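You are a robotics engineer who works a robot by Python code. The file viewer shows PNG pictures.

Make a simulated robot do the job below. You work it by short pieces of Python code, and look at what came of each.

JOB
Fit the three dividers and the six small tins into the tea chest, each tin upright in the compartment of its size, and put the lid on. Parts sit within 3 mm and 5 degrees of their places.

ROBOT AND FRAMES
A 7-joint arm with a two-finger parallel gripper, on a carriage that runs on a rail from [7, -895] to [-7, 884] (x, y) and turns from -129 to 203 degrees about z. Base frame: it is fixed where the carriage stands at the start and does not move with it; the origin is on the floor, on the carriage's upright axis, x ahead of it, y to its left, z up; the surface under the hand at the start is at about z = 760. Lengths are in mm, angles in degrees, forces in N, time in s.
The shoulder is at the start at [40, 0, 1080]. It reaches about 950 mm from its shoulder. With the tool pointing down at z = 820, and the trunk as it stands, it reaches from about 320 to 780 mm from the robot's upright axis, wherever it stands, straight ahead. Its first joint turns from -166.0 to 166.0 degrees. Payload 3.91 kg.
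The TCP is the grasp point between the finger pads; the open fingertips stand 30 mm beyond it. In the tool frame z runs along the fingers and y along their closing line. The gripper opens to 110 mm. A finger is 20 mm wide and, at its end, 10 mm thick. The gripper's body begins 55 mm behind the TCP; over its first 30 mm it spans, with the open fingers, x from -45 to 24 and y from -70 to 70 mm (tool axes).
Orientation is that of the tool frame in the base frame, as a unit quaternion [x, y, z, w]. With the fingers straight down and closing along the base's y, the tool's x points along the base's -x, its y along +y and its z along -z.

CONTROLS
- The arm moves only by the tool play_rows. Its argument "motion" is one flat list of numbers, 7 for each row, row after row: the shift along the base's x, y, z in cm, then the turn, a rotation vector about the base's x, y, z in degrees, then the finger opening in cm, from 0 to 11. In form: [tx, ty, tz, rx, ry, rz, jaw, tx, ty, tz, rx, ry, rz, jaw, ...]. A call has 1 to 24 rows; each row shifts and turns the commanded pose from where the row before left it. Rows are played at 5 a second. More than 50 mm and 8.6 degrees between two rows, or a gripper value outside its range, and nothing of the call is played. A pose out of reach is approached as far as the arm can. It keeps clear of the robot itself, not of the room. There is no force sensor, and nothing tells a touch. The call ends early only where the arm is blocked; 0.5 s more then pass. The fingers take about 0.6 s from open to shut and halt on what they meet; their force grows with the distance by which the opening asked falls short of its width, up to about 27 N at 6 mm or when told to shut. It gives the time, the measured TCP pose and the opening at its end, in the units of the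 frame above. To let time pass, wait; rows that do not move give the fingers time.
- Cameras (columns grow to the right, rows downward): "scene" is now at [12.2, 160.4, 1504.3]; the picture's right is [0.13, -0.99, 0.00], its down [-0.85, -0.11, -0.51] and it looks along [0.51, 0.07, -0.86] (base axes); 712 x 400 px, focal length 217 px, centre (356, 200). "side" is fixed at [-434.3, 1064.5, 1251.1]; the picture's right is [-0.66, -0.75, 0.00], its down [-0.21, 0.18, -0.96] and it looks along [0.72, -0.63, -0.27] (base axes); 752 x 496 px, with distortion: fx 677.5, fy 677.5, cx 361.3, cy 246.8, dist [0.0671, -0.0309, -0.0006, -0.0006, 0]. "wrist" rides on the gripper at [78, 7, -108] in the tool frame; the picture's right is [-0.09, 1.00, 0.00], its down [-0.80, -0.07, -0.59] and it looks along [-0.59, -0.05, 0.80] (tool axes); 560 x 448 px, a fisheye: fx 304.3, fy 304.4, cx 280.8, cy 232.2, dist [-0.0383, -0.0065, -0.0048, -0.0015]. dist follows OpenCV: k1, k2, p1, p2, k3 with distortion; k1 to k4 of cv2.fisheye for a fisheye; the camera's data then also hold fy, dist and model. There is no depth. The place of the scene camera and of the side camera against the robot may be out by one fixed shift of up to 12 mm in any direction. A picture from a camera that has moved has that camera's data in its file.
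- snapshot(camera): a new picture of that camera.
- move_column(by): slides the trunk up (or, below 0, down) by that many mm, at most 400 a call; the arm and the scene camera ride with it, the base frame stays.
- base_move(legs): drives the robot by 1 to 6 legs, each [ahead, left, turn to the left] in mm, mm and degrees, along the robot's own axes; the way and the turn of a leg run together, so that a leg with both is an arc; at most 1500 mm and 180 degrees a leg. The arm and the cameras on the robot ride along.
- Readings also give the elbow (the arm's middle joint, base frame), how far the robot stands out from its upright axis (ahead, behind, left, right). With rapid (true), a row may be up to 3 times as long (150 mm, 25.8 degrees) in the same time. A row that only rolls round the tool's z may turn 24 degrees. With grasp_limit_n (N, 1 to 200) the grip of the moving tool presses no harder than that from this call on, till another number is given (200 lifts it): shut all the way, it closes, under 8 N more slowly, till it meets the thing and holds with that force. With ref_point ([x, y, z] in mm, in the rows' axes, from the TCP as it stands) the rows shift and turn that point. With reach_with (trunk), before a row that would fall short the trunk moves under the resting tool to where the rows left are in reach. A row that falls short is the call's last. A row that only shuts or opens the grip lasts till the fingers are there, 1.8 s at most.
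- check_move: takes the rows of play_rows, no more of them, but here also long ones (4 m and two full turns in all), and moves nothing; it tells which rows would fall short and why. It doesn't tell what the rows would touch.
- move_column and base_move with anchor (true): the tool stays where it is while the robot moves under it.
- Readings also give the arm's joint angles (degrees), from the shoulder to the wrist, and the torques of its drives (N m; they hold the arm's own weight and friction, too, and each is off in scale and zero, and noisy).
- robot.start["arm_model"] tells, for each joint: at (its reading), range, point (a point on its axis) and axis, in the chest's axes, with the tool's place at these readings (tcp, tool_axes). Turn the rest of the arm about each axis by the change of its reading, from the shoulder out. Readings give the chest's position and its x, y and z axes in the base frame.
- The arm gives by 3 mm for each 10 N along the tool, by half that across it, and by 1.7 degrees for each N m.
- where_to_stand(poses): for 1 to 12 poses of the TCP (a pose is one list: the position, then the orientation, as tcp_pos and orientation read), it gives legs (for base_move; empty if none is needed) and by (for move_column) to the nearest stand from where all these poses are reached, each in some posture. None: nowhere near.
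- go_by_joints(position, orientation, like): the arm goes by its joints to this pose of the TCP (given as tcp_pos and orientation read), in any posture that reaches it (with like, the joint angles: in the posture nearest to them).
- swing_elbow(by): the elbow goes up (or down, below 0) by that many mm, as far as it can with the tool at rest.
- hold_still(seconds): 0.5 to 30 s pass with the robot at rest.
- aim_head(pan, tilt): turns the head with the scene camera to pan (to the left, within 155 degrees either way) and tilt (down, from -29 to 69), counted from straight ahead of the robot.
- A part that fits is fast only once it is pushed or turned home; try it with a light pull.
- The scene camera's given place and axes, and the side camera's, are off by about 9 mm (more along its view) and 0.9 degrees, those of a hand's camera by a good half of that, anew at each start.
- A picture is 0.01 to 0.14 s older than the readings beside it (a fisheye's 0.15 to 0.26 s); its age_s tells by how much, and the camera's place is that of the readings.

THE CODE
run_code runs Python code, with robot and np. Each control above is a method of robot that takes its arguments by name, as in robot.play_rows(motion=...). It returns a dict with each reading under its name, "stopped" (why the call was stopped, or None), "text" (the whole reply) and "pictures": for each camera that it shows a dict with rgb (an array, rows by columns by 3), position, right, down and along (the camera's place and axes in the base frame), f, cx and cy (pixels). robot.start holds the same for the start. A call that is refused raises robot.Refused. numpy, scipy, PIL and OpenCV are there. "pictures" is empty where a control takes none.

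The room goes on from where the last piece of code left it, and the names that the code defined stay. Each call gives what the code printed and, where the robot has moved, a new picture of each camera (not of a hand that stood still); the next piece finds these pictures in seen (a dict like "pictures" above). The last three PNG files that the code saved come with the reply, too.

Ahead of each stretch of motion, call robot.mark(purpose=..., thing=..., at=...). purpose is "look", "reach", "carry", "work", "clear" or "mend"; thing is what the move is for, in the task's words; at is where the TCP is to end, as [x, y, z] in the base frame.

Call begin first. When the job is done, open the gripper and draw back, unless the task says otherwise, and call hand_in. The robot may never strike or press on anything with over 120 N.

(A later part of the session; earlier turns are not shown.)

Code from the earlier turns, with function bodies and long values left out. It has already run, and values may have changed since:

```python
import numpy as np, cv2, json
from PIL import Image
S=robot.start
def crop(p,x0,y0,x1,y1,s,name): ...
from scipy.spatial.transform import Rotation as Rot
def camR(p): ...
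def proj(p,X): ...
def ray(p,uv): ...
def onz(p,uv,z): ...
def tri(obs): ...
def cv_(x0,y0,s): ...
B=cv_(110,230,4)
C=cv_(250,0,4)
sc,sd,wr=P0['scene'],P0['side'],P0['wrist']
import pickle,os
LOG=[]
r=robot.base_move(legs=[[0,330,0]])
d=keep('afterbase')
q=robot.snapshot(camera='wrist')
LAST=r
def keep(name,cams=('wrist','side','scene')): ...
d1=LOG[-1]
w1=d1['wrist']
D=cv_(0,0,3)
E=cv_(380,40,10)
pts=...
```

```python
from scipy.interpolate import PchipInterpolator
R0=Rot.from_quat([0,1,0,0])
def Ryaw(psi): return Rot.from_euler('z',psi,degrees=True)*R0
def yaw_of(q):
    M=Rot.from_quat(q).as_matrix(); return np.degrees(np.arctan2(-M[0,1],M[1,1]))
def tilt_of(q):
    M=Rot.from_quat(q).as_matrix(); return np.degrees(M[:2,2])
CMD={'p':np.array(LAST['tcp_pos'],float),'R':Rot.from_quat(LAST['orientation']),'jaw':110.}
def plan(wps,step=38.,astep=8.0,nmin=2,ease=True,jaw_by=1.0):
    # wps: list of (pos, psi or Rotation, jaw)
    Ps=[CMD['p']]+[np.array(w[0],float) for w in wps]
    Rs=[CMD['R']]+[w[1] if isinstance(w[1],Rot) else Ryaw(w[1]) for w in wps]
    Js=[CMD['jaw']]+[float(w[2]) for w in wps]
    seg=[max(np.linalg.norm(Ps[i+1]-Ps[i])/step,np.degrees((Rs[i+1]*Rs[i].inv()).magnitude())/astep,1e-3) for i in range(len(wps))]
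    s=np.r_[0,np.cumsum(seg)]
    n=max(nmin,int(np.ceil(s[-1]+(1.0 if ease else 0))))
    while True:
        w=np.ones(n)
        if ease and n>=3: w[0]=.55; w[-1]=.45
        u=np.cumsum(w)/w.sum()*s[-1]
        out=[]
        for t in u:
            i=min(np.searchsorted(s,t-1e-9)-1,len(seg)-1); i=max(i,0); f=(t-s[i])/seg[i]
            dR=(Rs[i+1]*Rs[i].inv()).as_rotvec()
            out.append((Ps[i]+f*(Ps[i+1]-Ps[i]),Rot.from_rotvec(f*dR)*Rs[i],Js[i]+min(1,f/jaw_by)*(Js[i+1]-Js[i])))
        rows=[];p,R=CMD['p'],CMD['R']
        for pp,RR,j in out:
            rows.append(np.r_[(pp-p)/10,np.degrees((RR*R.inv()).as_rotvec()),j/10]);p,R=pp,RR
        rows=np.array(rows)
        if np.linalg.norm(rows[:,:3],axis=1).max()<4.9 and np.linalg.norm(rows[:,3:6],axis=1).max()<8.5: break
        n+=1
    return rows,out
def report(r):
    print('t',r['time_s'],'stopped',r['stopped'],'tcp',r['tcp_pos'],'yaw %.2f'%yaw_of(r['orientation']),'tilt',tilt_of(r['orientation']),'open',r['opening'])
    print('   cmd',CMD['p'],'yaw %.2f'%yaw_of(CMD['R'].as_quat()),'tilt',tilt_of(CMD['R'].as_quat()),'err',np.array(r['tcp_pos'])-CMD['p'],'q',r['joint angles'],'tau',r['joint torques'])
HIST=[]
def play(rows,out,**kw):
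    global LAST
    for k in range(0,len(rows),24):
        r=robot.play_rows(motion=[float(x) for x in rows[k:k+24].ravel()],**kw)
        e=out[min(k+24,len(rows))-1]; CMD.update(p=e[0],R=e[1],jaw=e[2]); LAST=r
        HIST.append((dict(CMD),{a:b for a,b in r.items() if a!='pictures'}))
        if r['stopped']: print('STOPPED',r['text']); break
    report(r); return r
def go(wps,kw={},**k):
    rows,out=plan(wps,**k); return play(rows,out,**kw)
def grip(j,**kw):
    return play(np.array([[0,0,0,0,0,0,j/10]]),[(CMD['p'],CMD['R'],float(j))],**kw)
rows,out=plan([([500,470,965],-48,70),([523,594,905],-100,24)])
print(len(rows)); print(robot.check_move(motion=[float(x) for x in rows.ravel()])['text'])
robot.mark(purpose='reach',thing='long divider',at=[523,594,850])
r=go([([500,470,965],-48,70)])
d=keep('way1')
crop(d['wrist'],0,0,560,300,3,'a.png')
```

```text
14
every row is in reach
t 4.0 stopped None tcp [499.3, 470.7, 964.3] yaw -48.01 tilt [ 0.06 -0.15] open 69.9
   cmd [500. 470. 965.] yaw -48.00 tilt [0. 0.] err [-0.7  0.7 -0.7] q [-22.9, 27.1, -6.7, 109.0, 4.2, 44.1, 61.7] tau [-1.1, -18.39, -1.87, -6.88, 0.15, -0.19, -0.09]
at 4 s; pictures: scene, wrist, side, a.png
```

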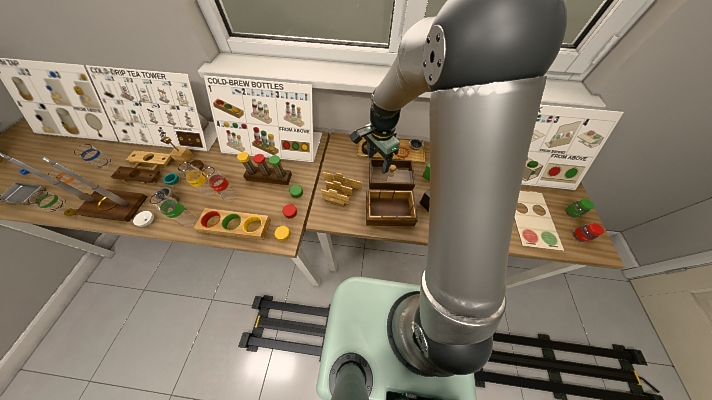

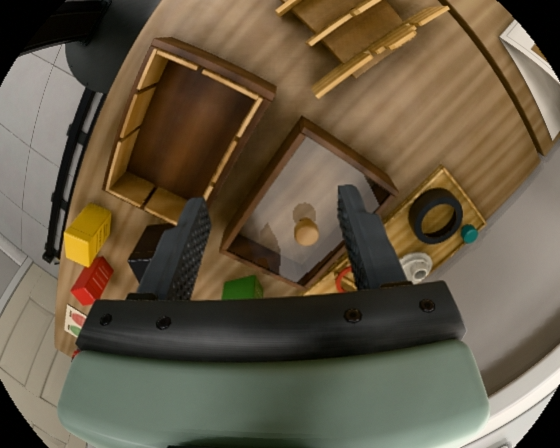

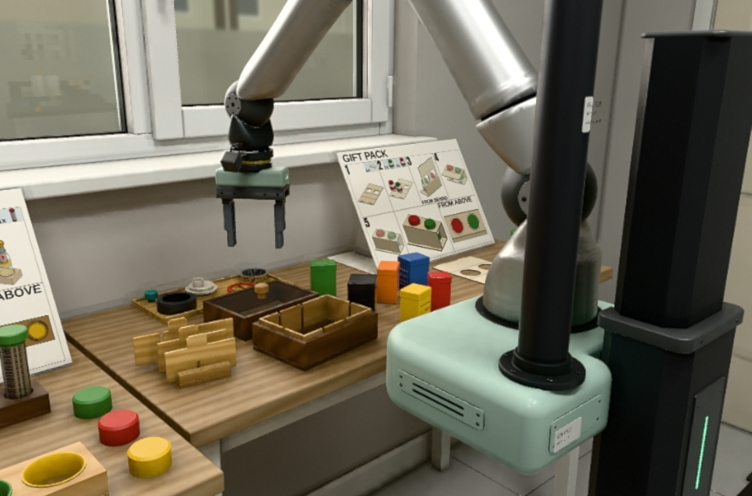

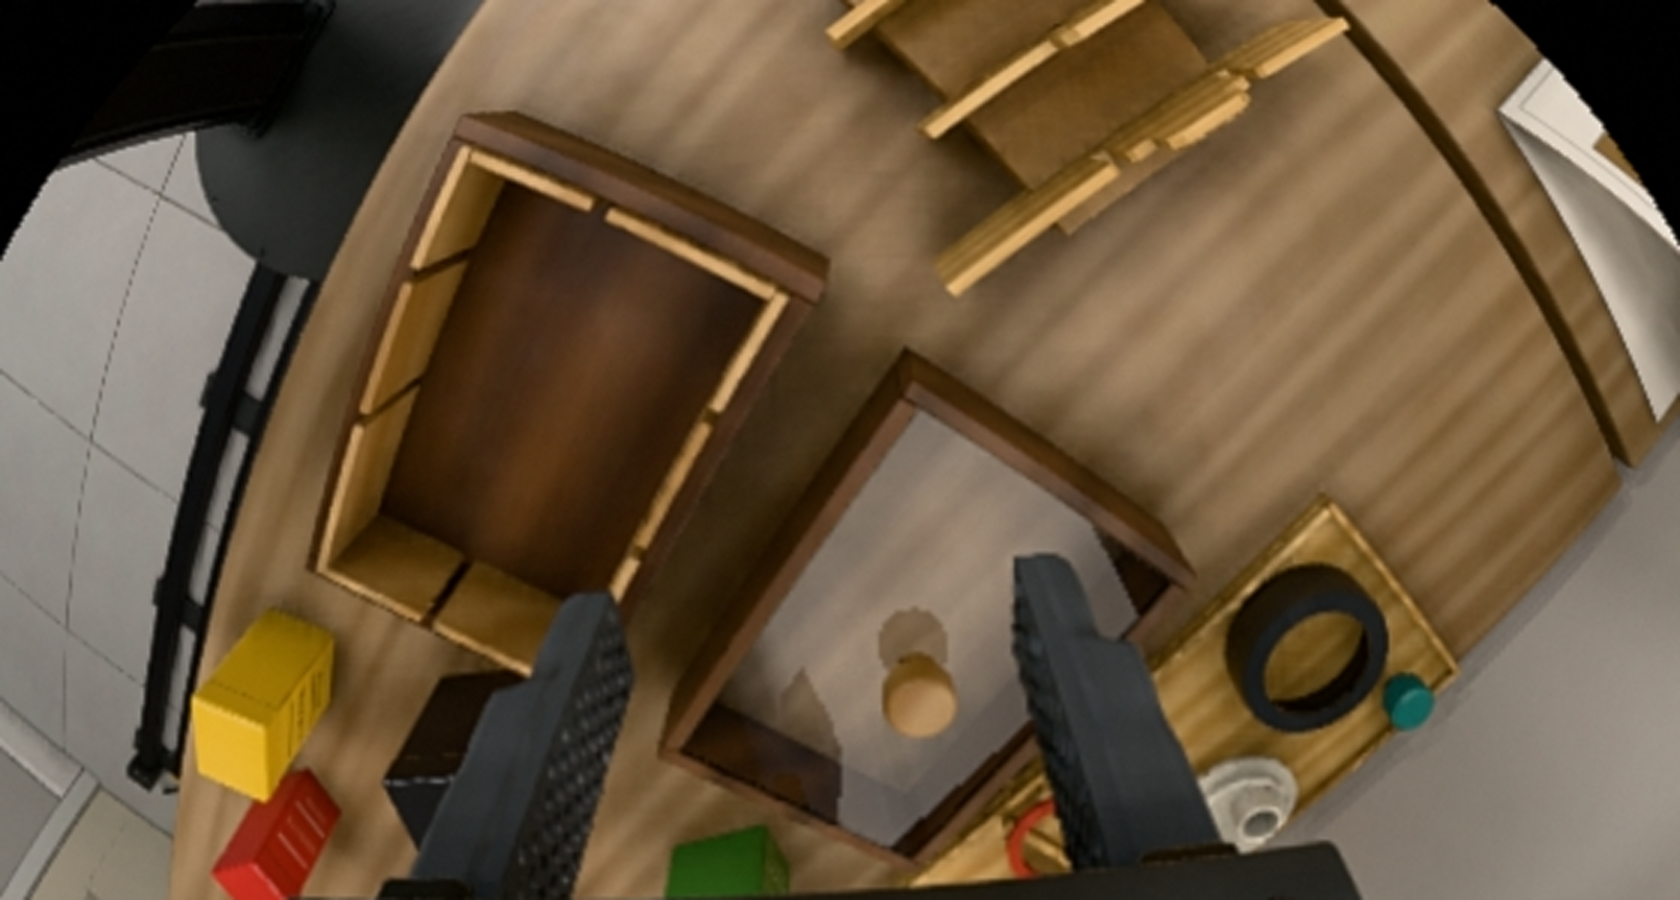

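```python
r=go([([523,594,905],-100,26)])
d=keep('hover_long')
crop(d['wrist'],0,0,560,300,3,'a.png')
```

```text
t 5.9 stopped None tcp [523.1, 593.2, 902.7] yaw -99.98 tilt [-0.24  0.1 ] open 25.9
   cmd [523. 594. 905.] yaw -100.00 tilt [0. 0.] err [ 0.1 -0.8 -2.3] q [-41.1, 42.2, -17.0, 95.1, 16.3, 45.2, 116.6] tau [-0.69, -22.35, -2.85, -6.31, 0.11, -0.21, -0.07]
at 6 s; pictures: scene, wrist, side, a.png
```

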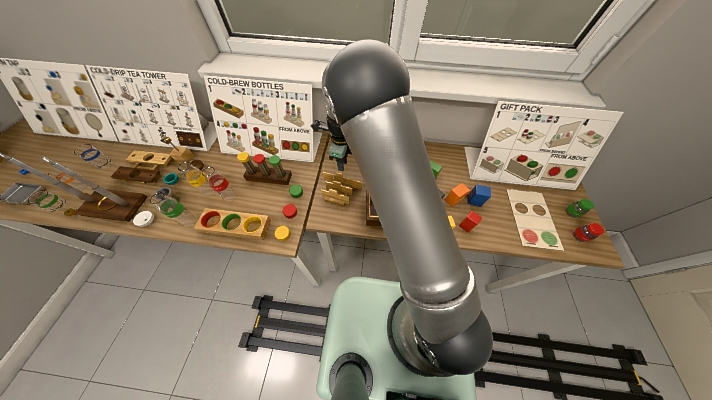

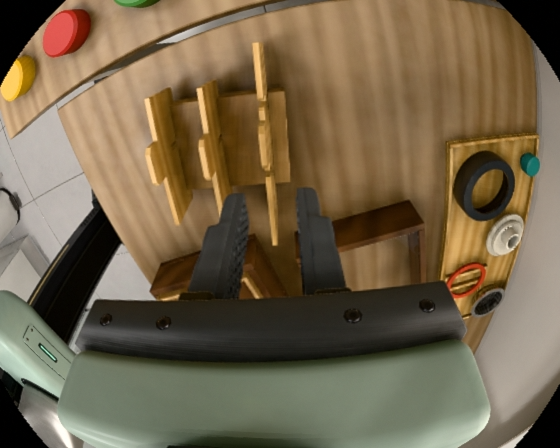

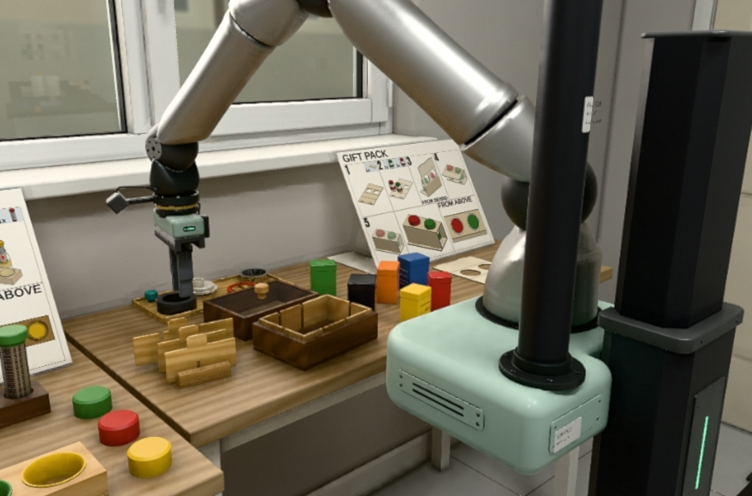

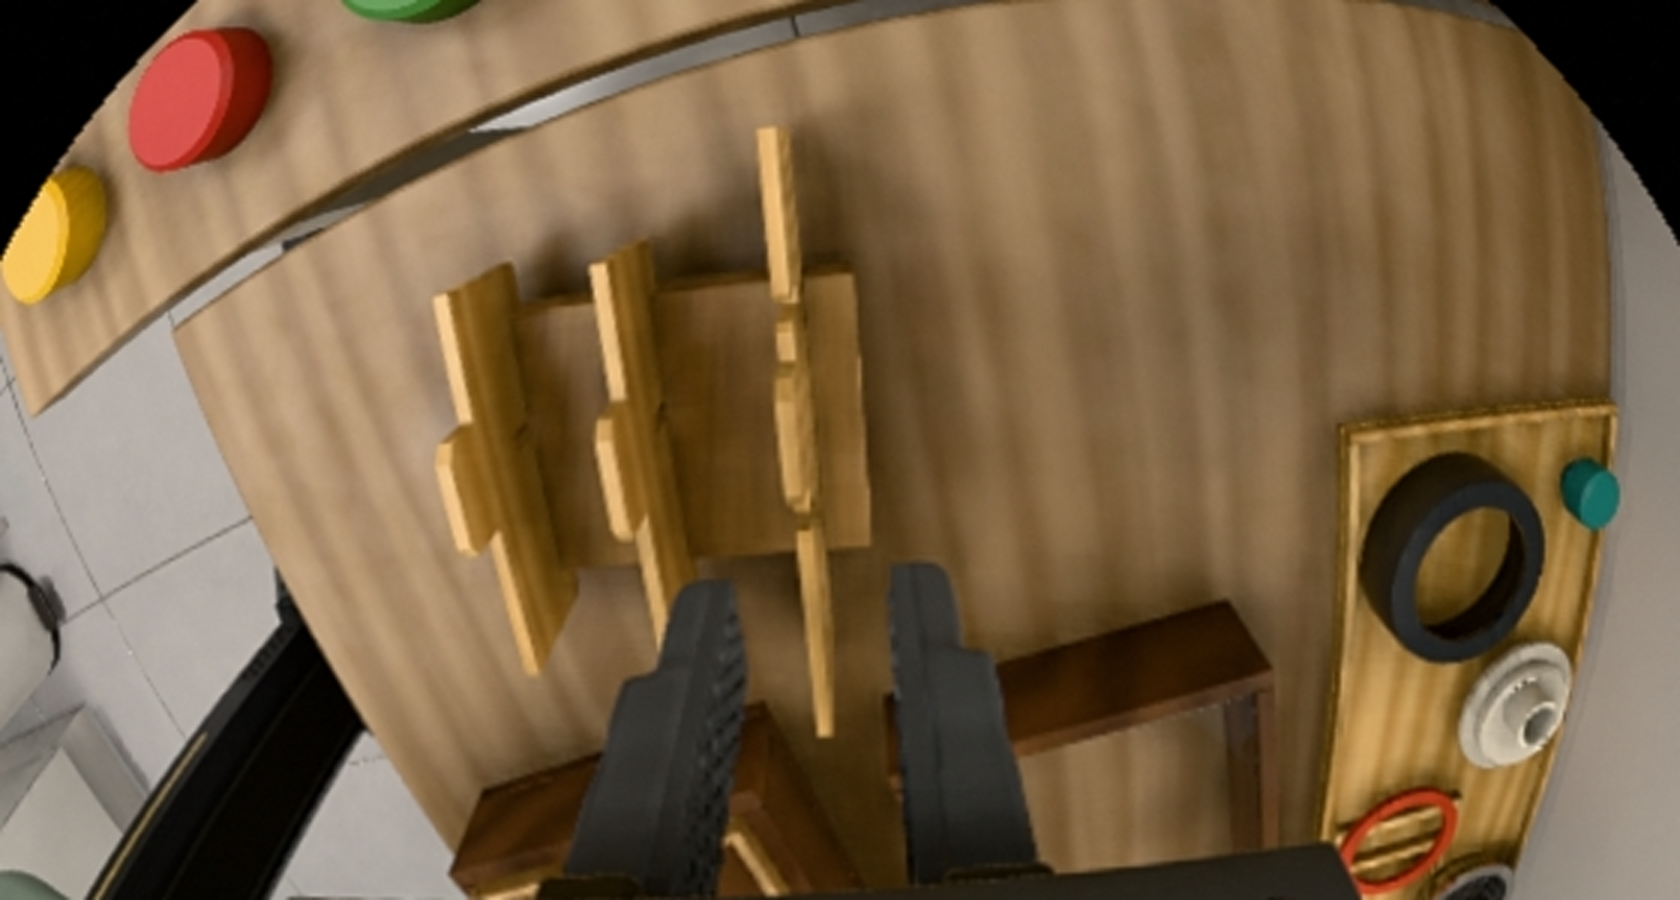

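```python
from PIL import ImageDraw
def gcrop(p,x0,y0,x1,y1,s,name,pts=None,segs=None,grid=10,gamma=1.0):
    im=p['rgb']
    c=cv2.resize(np.ascontiguousarray(im[y0:y1,x0:x1]),None,fx=s,fy=s,interpolation=cv2.INTER_CUBIC)
    if gamma!=1: c=(255*(c/255.)**gamma).astype(np.uint8)
    c=np.ascontiguousarray(c)
    f=lambda uv:((np.array(uv)-[x0,y0]+.5)*s-.5)
    if segs is not None:
        for sg in segs:
            a,b=np.array(sg[0],float),np.array(sg[1],float); col=sg[2] if len(sg)>2 else (0,255,255)
            uv=f(proj(p,a+np.linspace(0,1,12)[:,None]*(b-a)))
            cv2.polylines(c,[np.round(uv*16).astype(np.int32)],False,col,1,cv2.LINE_AA,4)
    if pts is not None:
        for uv in f(pts): cv2.circle(c,tuple(np.round(uv*16).astype(int).tolist()),32,(255,0,255),1,cv2.LINE_AA,4)
    if name: Image.fromarray(c).save(name)
    return c
gcrop(LOG[3]['wrist'],135,30,335,260,6,'a.png')
gcrop(LOG[2]['wrist'],90,25,290,235,6,'b.png')
gcrop(LOG[1]['wrist'],190,0,390,135,8,'c.png')
```

```text
at 6 s; pictures: a.png, b.png, c.png
```

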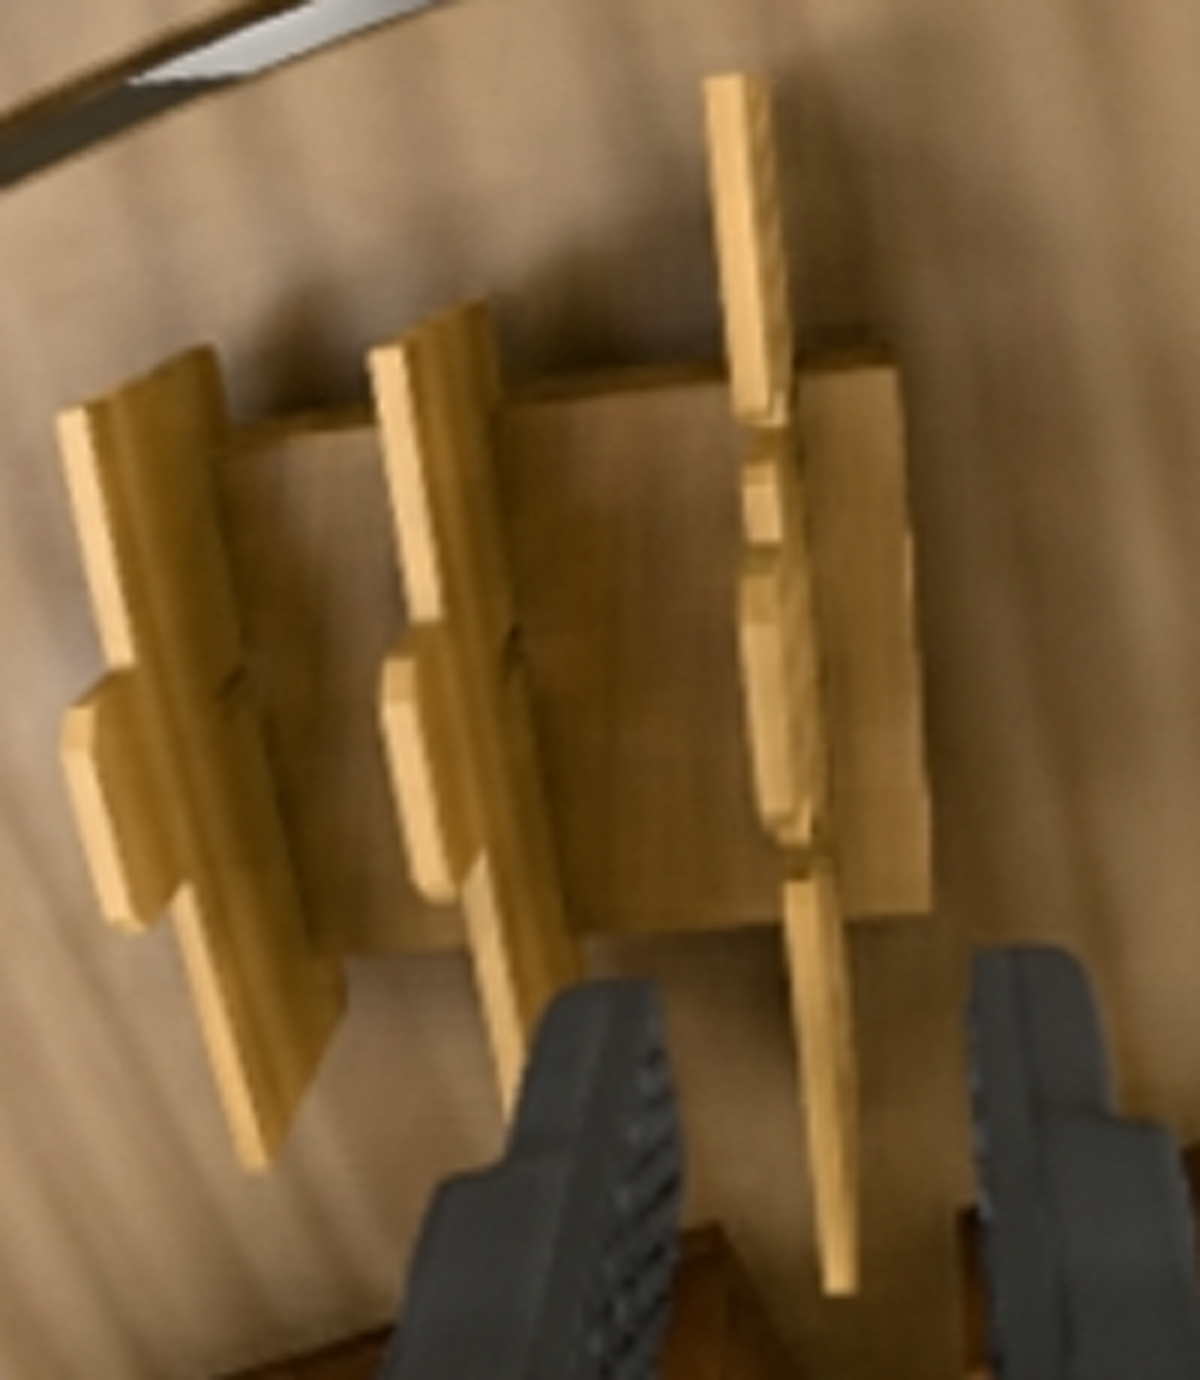

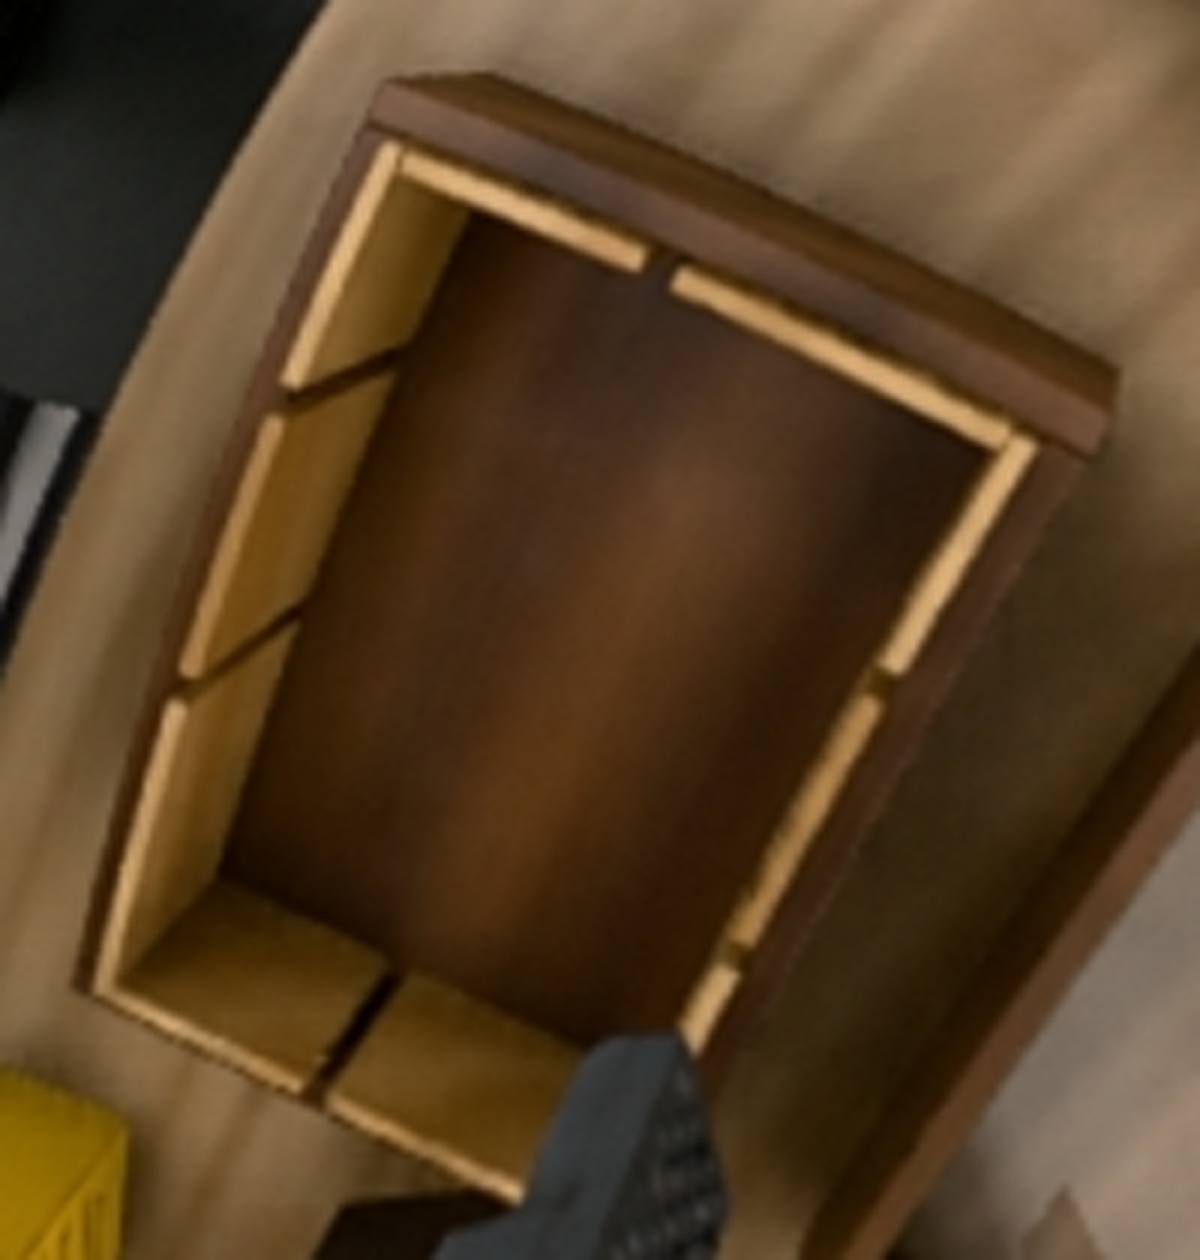

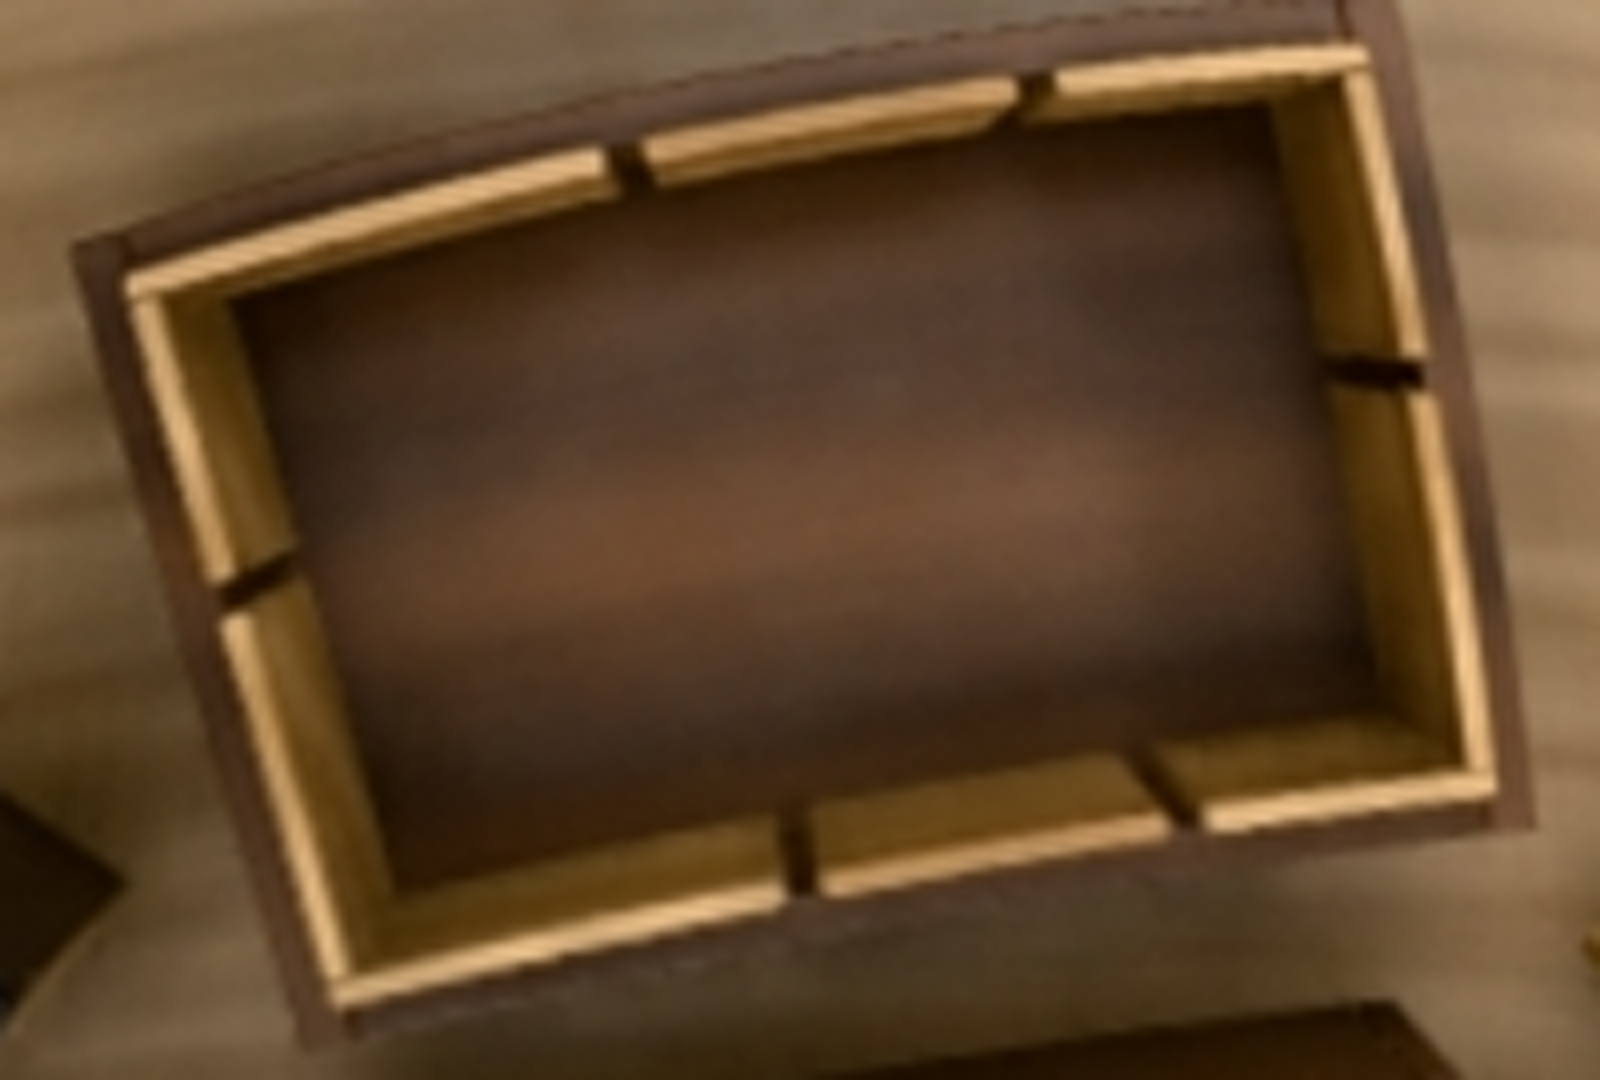

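```python
PAR={}; PRI={}
def par(n,v,s=50.): PAR[n]=float(v); PRI[n]=(float(v),s)
for i,a in enumerate('xyz'):
    par('m_t'+a,0,4); par('m_r'+a,0,0.5); par('s_t'+a,0,10); par('s_r'+a,0,0.9)
def addview(i,sp=0.4,sr=0.12):
    for a in 'xyz': par(f'v{i}_t{a}',0,sp); par(f'v{i}_r{a}',0,sr)
for i in range(4): addview(i, 1.0 if i==0 else 0.4, 0.2 if i==0 else 0.12)
g3=lambda P,n:np.array([P[n+'x'],P[n+'y'],P[n+'z']])
def rv(v): return cv2.Rodrigues(np.radians(v).astype(float))[0]
# nominal mount from the readings
def mount_of(d):
    Rt=Rot.from_quat(d['orientation']).as_matrix()
    return Rt.T@(d['wrist']['position']-np.array(d['tcp_pos'])), camR(d['wrist'])@Rt
ms=[mount_of(d) for d in LOG]
for m in ms: print(m[0], m[1].ravel()*100)
MT=np.mean([m[0] for m in ms],0); u_,s_,vt_=np.linalg.svd(np.mean([m[1] for m in ms],0)); MR=u_@vt_
def tool_read(i):
    d=LOG[i]
    if '_T' not in d:
        Rt=camR(d['wrist']).T@MR; d['_T']=(d['wrist']['position']-Rt@MT,Rt)
    return d['_T']
def tool(P,i):
    p,Rt=tool_read(i)
    if f'v{i}_tx' in P: return p+g3(P,f'v{i}_t'), rv(g3(P,f'v{i}_r'))@Rt
    return p,Rt
def mount(P): return MT+g3(P,'m_t'), MR@rv(g3(P,'m_r')).T
def cam(P,i,c='wrist'):
    q=dict(LOG[i][c])
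    if c=='wrist':
        p,Rt=tool(P,i); mt,mr=mount(P); M=mr@Rt.T; q['position']=p+Rt@mt
    elif c=='side':
        M=camR(q)@rv(g3(P,'s_r')).T; q['position']=q['position']+g3(P,'s_t')
    q['right'],q['down'],q['along']=M; q['M']=M
    return q
_camR=camR
def camR(p): return p['M'] if 'M' in p else _camR(p)
def fr(x,y,yaw,u,v,z):
    c,s=np.cos(np.radians(yaw)),np.sin(np.radians(yaw)); return np.array([x+c*u-s*v,y+s*u+c*v,z])
for n,v in dict(c_x=431,c_y=394,c_yaw=7.3,c_a=54,c_b=80,c_t=3.5,c_zt=818,c_zf=768,c_zs=808,z0=760,c_w=7,c_gu=-6,c_g1=-16,c_g2=36,c_gw=5.5).items(): par(n,v)
PRI['c_t']=(3.5,0.5);PRI['c_gw']=(5.5,0.5)
def CH(P,u,v,z): return fr(P['c_x'],P['c_y'],P['c_yaw'],u,v,z)
for k,(x,y,L) in dict(L=(521,585,158),M=(483,591,106),F=(444,598,106)).items():
    par(k+'_x',x);par(k+'_y',y);par(k+'_yaw',-10);par(k+'_h',L/2);par(k+'_zt',822)
def DV(P,k,u,v,z): return fr(P[k+'_x'],P[k+'_y'],P[k+'_yaw'],u,v,z)
par('f_x',9,2);par('f_z',30,0.5);par('f_d',0,1)
def TL(P,i,X):
    p,Rt=tool(P,i); return p+Rt@np.array(X,float)
PTS=[]
def pt(i,c,f,uv,s=0.4,tag=''): PTS.append((i,c,f,np.array(uv,float),s,tag))
lin=lambda su,sv:(lambda P:CH(P,su*P['c_a'],sv*P['c_b'],P['c_zt']))
sho=lambda su,sv,z='c_zs':(lambda P:CH(P,su*(P['c_a']+P['c_w']),sv*(P['c_b']+P['c_w']),P[z]))
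flo=lambda su,sv:(lambda P:CH(P,su*(P['c_a']-P['c_t']),sv*(P['c_b']-P['c_t']),P['c_zf']))
ge=lambda sv:(lambda P:CH(P,P['c_gu'],sv*(P['c_b']-P['c_t']/2),P['c_zt']))
gs=lambda su,g:(lambda P:CH(P,su*(P['c_a']-P['c_t']/2),P[g],P['c_zt']))
de=lambda k,sv:(lambda P:DV(P,k,0,sv*P[k+'_h'],P[k+'_zt']))
K=cv_(190,0,8)
for f,uv in [(lin(-1,-1),(124,278)),(lin(-1,1),(1368,44)),(lin(1,1),(1498,792)),(lin(1,-1),(333,1010)),(ge(-1),(222,600)),(ge(1),(1418,375)),(gs(-1,'c_g1'),(622,155)),(gs(-1,'c_g2'),(1036,86)),(gs(1,'c_g1'),(803,888)),(gs(1,'c_g2'),(1188,822)),(sho(-1,-1),(72,245)),(sho(1,-1),(302,1054)),(sho(1,1),(1538,828)),(flo(-1,-1),(228,298)),(flo(-1,1),(1266,100)),(flo(1,1),(1382,714)),(flo(1,-1),(393,895))]: pt(1,'wrist',f,K(*uv),tag='chest')
K=cv_(90,25,6)
for f,uv in [(lin(-1,1),(384,138)),(lin(1,1),(1040,440)),(lin(-1,-1),(92,992)),(ge(1),(660,271)),(ge(-1),(316,1096)),(gs(-1,'c_g2'),(281,400)),(gs(-1,'c_g1'),(183,688)),(gs(1,'c_g2'),(882,685)),(gs(1,'c_g1'),(733,955)),(sho(-1,1),(384,80)),(sho(1,1),(1113,412)),(sho(-1,1,'z0'),(488,71)),(sho(1,1,'z0'),(1120,370)),(sho(-1,-1),(73,988)),(flo(-1,-1),(218,872))]: pt(2,'wrist',f,K(*uv),tag='chest')
for f,uv in [(lin(-1,-1),(946,163)),(lin(1,-1),(964,484)),(lin(1,1),(1229,488)),(sho(-1,-1,'z0'),(838,128))]: pt(0,'wrist',f,C(*uv),0.6,tag='chest')
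K=cv_(135,30,6)
for f,uv in [(de('L',1),(722,75)),(de('L',-1),(838,1293)),(de('M',1),(385,348)),(de('F',1),(71,412)),(de('F',-1),(255,1170))]: pt(3,'wrist',f,K(*uv),tag='div')
for f,uv in [(de('L',-1),(200,882)),(de('L',1),(1180,1130)),(de('M',-1),(462,612)),(de('M',1),(1128,822)),(de('F',-1),(525,297)),(de('F',1),(1192,550))]: pt(1,'wrist',f,E(*uv),tag='div')
for f,uv in [(de('L',-1),(951,290)),(de('L',1),(1345,25)),(de('M',-1),(932,133)),(de('F',-1),(838,43))]: pt(2,'wrist',f,D(*uv),0.6,tag='div')
ft=lambda i,s:(lambda P:TL(P,i,[P['f_x'],s*(LOG[i]['opening']/2+P['f_d']),P['f_z']]))
pt(3,'wrist',ft(3,-1),K(655,980),0.7,'fing');pt(3,'wrist',ft(3,1),K(975,950),0.7,'fing')
pt(2,'wrist',ft(2,-1),D(607,591),0.7,'fing');pt(2,'wrist',ft(2,1),D(1015,558),0.7,'fing')
pt(1,'wrist',ft(1,-1),D(514,605),0.7,'fing');pt(1,'wrist',ft(1,1),D(1125,551),0.7,'fing')
for f,uv in [(lin(-1,-1),(1047,315)),(lin(1,-1),(868,257)),(lin(1,1),(598,355)),(sho(-1,-1,'z0'),(1070,430)),(sho(-1,1,'z0'),(780,563))]: pt(0,'side',f,B(*uv),0.7,'chest')
K=cv_(125,305,12)
for f,uv in [(de('L',1),(97,397)),(de('L',-1),(1295,155)),(de('M',1),(388,463)),(de('M',-1),(1212,290)),(de('F',1),(474,580)),(de('F',-1),(1318,393))]: pt(0,'side',f,K(*uv),0.5,'div')
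EDG={}
def resid(P,pts,edg,verbose=False):
    cams={}; out=[]
    def gc(i,c):
        if (i,c) not in cams: cams[i,c]=cam(P,i,c)
        return cams[i,c]
    for i,c,f,uv,s,tag in pts:
        e=proj(gc(i,c),f(P))[0]-uv; out.append(e/s)
        if verbose and np.abs(e).max()>verbose: print(i,c,tag,uv,e)
    for key,(i,c,f,dirs,s) in edg.items():
        q=gc(i,c); a,b=f(P); n=np.cross(a-q['position'],b-q['position']); n=q['M']@n/np.linalg.norm(n)
        e=dirs@n*q['f']; out.append(e/s)
        if verbose and abs(e.mean())>verbose: print(key,len(e),'mean %.2f sd %.2f'%(e.mean(),e.std()))
    return np.concatenate(out)
def solve(names=None,pts=None,edg=None,verbose=0.9,show=None):
    pts=PTS if pts is None else pts; edg=EDG if edg is None else edg
    names=list(PAR) if names is None else names
    mu=np.array([PRI[n][0] for n in names]); sg=np.array([PRI[n][1] for n in names])
    def F(x):
        P=dict(PAR); P.update(zip(names,x)); r=resid(P,pts,edg)
        r=np.sign(r)*np.sqrt(2*4*(np.sqrt(1+r*r/4)-1))
        return np.r_[r,(x-mu)/sg]
    x=np.array([PAR[n] for n in names])
    for it in range(8):
        r=F(x); J=np.array([(F(x+1e-3*e)-r)/1e-3 for e in np.eye(len(x))]).T
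        dx=-np.linalg.lstsq(J,r,rcond=None)[0]; x=x+dx
        if np.abs(dx).max()<0.02: break
    PAR.update(zip(names,map(float,x))); sd_=np.sqrt(np.diag(np.linalg.inv(J.T@J)))
    r=resid(PAR,pts,edg,verbose); print('rms',np.sqrt(np.mean(r**2)),'n',len(r),'its',it)
    print('  '.join(f'{n}={v:.2f}({s:.2f})' for n,v,s in zip(names,x,sd_) if show is None or any(n.startswith(t) for t in show)))
import time; t=time.time(); solve(); print(time.time()-t)
```

```text
[  78.58    7.7  -108.56] [ -8.7   99.62   0.06 -80.26  -6.97 -59.24 -59.01  -5.21  80.56]
[  78.5     4.79 -108.36] [ -8.85  99.61   0.04 -80.27  -7.11 -59.22 -58.98  -5.27  80.58]
[  78.64    4.88 -108.21] [ -8.83  99.61   0.1  -80.21  -7.05 -59.3  -59.06  -5.32  80.52]
[  78.4     6.46 -109.35] [ -8.64  99.63  -0.11 -80.13  -7.02 -59.41 -59.2   -5.04  80.44]
0 wrist chest [556.88 121.62] [-0.12  0.9 ]
2 wrist div [279.  14.] [-1.81 -3.32]
2 wrist fing [202.   196.67] [ 1.45 -0.26]
1 wrist fing [171.   201.33] [-0.91 -1.33]
rms 0.8949746955450754 n 136 its 7
m_tx=3.22(1.07)  m_rx=0.02(0.12)  s_tx=-1.57(5.92)  s_rx=-0.23(0.21)  m_ty=6.42(0.44)  m_ry=0.44(0.17)  s_ty=3.22(5.60)  s_ry=0.42(0.35)  m_tz=-1.75(1.27)  m_rz=-0.13(0.16)  s_tz=-4.55(6.38)  s_rz=-0.40(0.29)  v0_tx=0.35(0.88)  v0_rx=-0.22(0.15)  v0_ty=-1.03(0.91)  v0_ry=-0.04(0.18)  v0_tz=-0.56(0.93)  v0_rz=-0.20(0.16)  v1_tx=-0.45(0.36)  v1_rx=0.14(0.10)  v1_ty=0.72(0.36)  v1_ry=0.16(0.10)  v1_tz=-0.35(0.36)  v1_rz=-0.48(0.09)  v2_tx=0.13(0.32)  v2_rx=-0.21(0.10)  v2_ty=-0.71(0.34)  v2_ry=-0.02(0.10)  v2_tz=0.26(0.35)  v2_rz=0.50(0.09)  v3_tx=0.27(0.38)  v3_rx=0.04(0.12)  v3_ty=0.15(0.37)  v3_ry=-0.03(0.12)  v3_tz=0.19(0.38)  v3_rz=0.15(0.11)  c_x=424.46(0.81)  c_y=401.68(0.61)  c_yaw=6.80(0.17)  c_a=54.90(0.22)  c_b=81.72(0.29)  c_t=3.71(0.24)  c_zt=814.91(1.61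)  c_zf=766.56(1.96)  c_zs=806.89(1.70)  z0=760.72(1.82)  c_w=7.62(0.18)  c_gu=-5.71(0.24)  c_g1=-15.55(0.26)  c_g2=37.51(0.26)  c_gw=5.50(0.50)  L_x=519.32(0.47)  L_y=598.14(0.79)  L_yaw=-10.69(0.21)  L_h=80.82(0.37)  L_zt=813.05(1.66)  M_x=480.18(0.56)  M_y=605.46(0.87)  M_yaw=-10.26(0.31)  M_h=54.52(0.31)  M_zt=813.06(1.68)  F_x=440.82(0.66)  F_y=613.02(0.94)  F_yaw=-10.43(0.29)  F_h=54.30(0.30)  F_zt=812.94(1.61)  f_x=7.68(1.06)  f_z=30.02(0.50)  f_d=1.09(0.32)
1.7672042846679688
at 6 s; pictures: none, as the robot has not moved
```

```python
for d in LOG:
    print(d['name'],d['tcp_pos'],d['orientation'],d['wrist']['position'],d['wrist']['right']*100,d['wrist']['along']*100,d['wrist']['age_s'])
print('seen',seen['wrist']['position'],seen['wrist']['right']*100,seen['wrist']['age_s'])
print(HIST[-1][1]['text'])
r=robot.hold_still(seconds=0.5); print(r['text'])
q=robot.snapshot(camera='wrist')['pictures']['wrist']; print(q['position'],q['right']*100)
print(np.abs(q['rgb'].astype(float)-LOG[3]['wrist']['rgb']).mean())
g=lambda p:cv2.cvtColor(p['rgb'],cv2.COLOR_RGB2GRAY).astype(np.float32)[20:180,120:440]
print(cv2.phaseCorrelate(g(q),g(LOG[3]['wrist'])))
AM=S['arm_model']
def fk(qq):
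    T=np.eye(4)
    for a,a0,p,ax in zip(qq,AM['at'],AM['point'],AM['axis']):
        ax=np.array(ax)/np.linalg.norm(ax); M=np.eye(4); M[:3,:3]=rv(ax*(a-a0)); M[:3,3]=np.array(p)-M[:3,:3]@np.array(p); T=T@M
    return T[:3,:3]@np.array(AM['tcp'])+T[:3,3], T[:3,:3]@np.array(AM['tool_axes']).T
for d in [LOG[1]]+[h[1] for h in HIST]+[r]:
    p,R_=fk(d['joint angles']); print(p, yaw_of(Rot.from_matrix(R_).as_quat()), np.degrees(R_[:2,2]), '|', np.array(d['tcp_pos'])-p, yaw_of(d['orientation']), d.get('chest position'), d.get('robot x, y, heading'))
```

```text
start [489.4, 51.8, 1030.2] [0.0, 1.0, 0.0, 0.001] [ 410.6   59.5 1138.6] [ 8.7  99.62 -0.04] [ 59.17  -5.21 -80.45] 0.199
afterbase [486.8, 377.2, 1029.7] [0.002, 1.0, 0.0, 0.001] [ 408.1  382.3 1137.9] [ 9.24 99.58 -0.02] [ 59.12  -5.51 -80.47] 0.207
way1 [499.3, 470.7, 964.3] [0.407, 0.914, -0.001, 0.001] [ 450.2  532.7 1072.3] [79.94 60.08 -0.18] [ 35.64 -47.66 -80.36] 0.2
hover_long [523.1, 593.2, 902.7] [0.766, 0.643, -0.001, -0.002] [ 543.5  669.1 1012.1] [ 96.62 -25.77  -0.33] [-15.55 -57.29 -80.48] 0.203
seen [ 543.5  669.1 1012.1] [ 96.62 -25.77  -0.33] 0.203
time_s: 5.9
tcp_pos: [523.1, 593.2, 902.7]
orientation: [0.766, 0.643, -0.001, -0.002]
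opening: 25.9
joint angles: [-41.1, 42.2, -17.0, 95.1, 16.3, 45.2, 116.6]
joint torques: [-0.69, -22.35, -2.85, -6.31, 0.11, -0.21, -0.07]
elbow: [258.2, 500.9, 1338.3]
joints allow a turn about the tool's z of: [90.0, -340.0]
trunk travel left (down, up): [-525.0, 65.0]
robot x, y, heading: [-1.0, 325.5, -0.2]
stands out: [584.0, 209.0, 769.0, 1434.0]
chest position: [-3.1, 327.3, 1080.1]
chest axes: [[1.0, -0.004, 0.0], [0.004, 1.0, -0.0001], [0.0, 0.0001, 1.0]]
head pan, tilt: [7.4, 59.2]
time_s: 6.4
tcp_pos: [522.9, 593.1, 902.8]
orientation: [0.765, 0.644, 0.0, -0.002]
opening: 25.9
joint angles: [-41.1, 42.2, -16.9, 95.2, 16.3, 45.1, 116.4]
joint torques: [-0.88, -22.11, -3.07, -6.39, 0.09, -0.19, -0.17]
elbow: [258.2, 500.9, 1338.3]
trunk travel left (down, up): [-525.0, 65.0]
robot x, y, heading: [-1.0, 325.5, -0.2]
stands out: [584.0, 209.0, 769.0, 1434.0]
chest position: [-3.1, 327.2, 1080.1]
chest axes: [[1.0, -0.004, 0.0], [0.004, 1.0, 0.0], [0.0, 0.0, 1.0]]
head pan, tilt: [7.4, 59.2]
[ 542.2  669.5 1013.1] [ 96.68 -25.56  -0.38]
10.107759353741496
((0.5596730819422362, -4.9980861544015625), 0.6344404798746109)
[489.13  51.06 -50.33] -0.03095125220646972 [ 0.   -0.06] | [  -2.33  326.14 1080.03] -0.2291825832945165 None None
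[ 501.3   144.89 -115.9 ] -47.780084696153544 [ 0.06 -0.11] | [  -2.    325.81 1080.2 ] -48.00645709137512 [-3.0, 327.3, 1080.1] [-1.0, 325.5, -0.2]
[ 525.02  268.76 -176.08] -99.90861934487205 [-0.13  0.11] | [  -1.92  324.44 1078.78] -99.97795500807814 [-3.1, 327.3, 1080.1] [-1.0, 325.5, -0.2]
[ 524.26  269.2  -176.69] -99.65433456113774 [-0.16  0.15] | [  -1.36  323.9  1079.49] -99.81641256085649 [-3.1, 327.2, 1080.1] [-1.0, 325.5, -0.2]
at 6 s; pictures: scene, wrist, side
```

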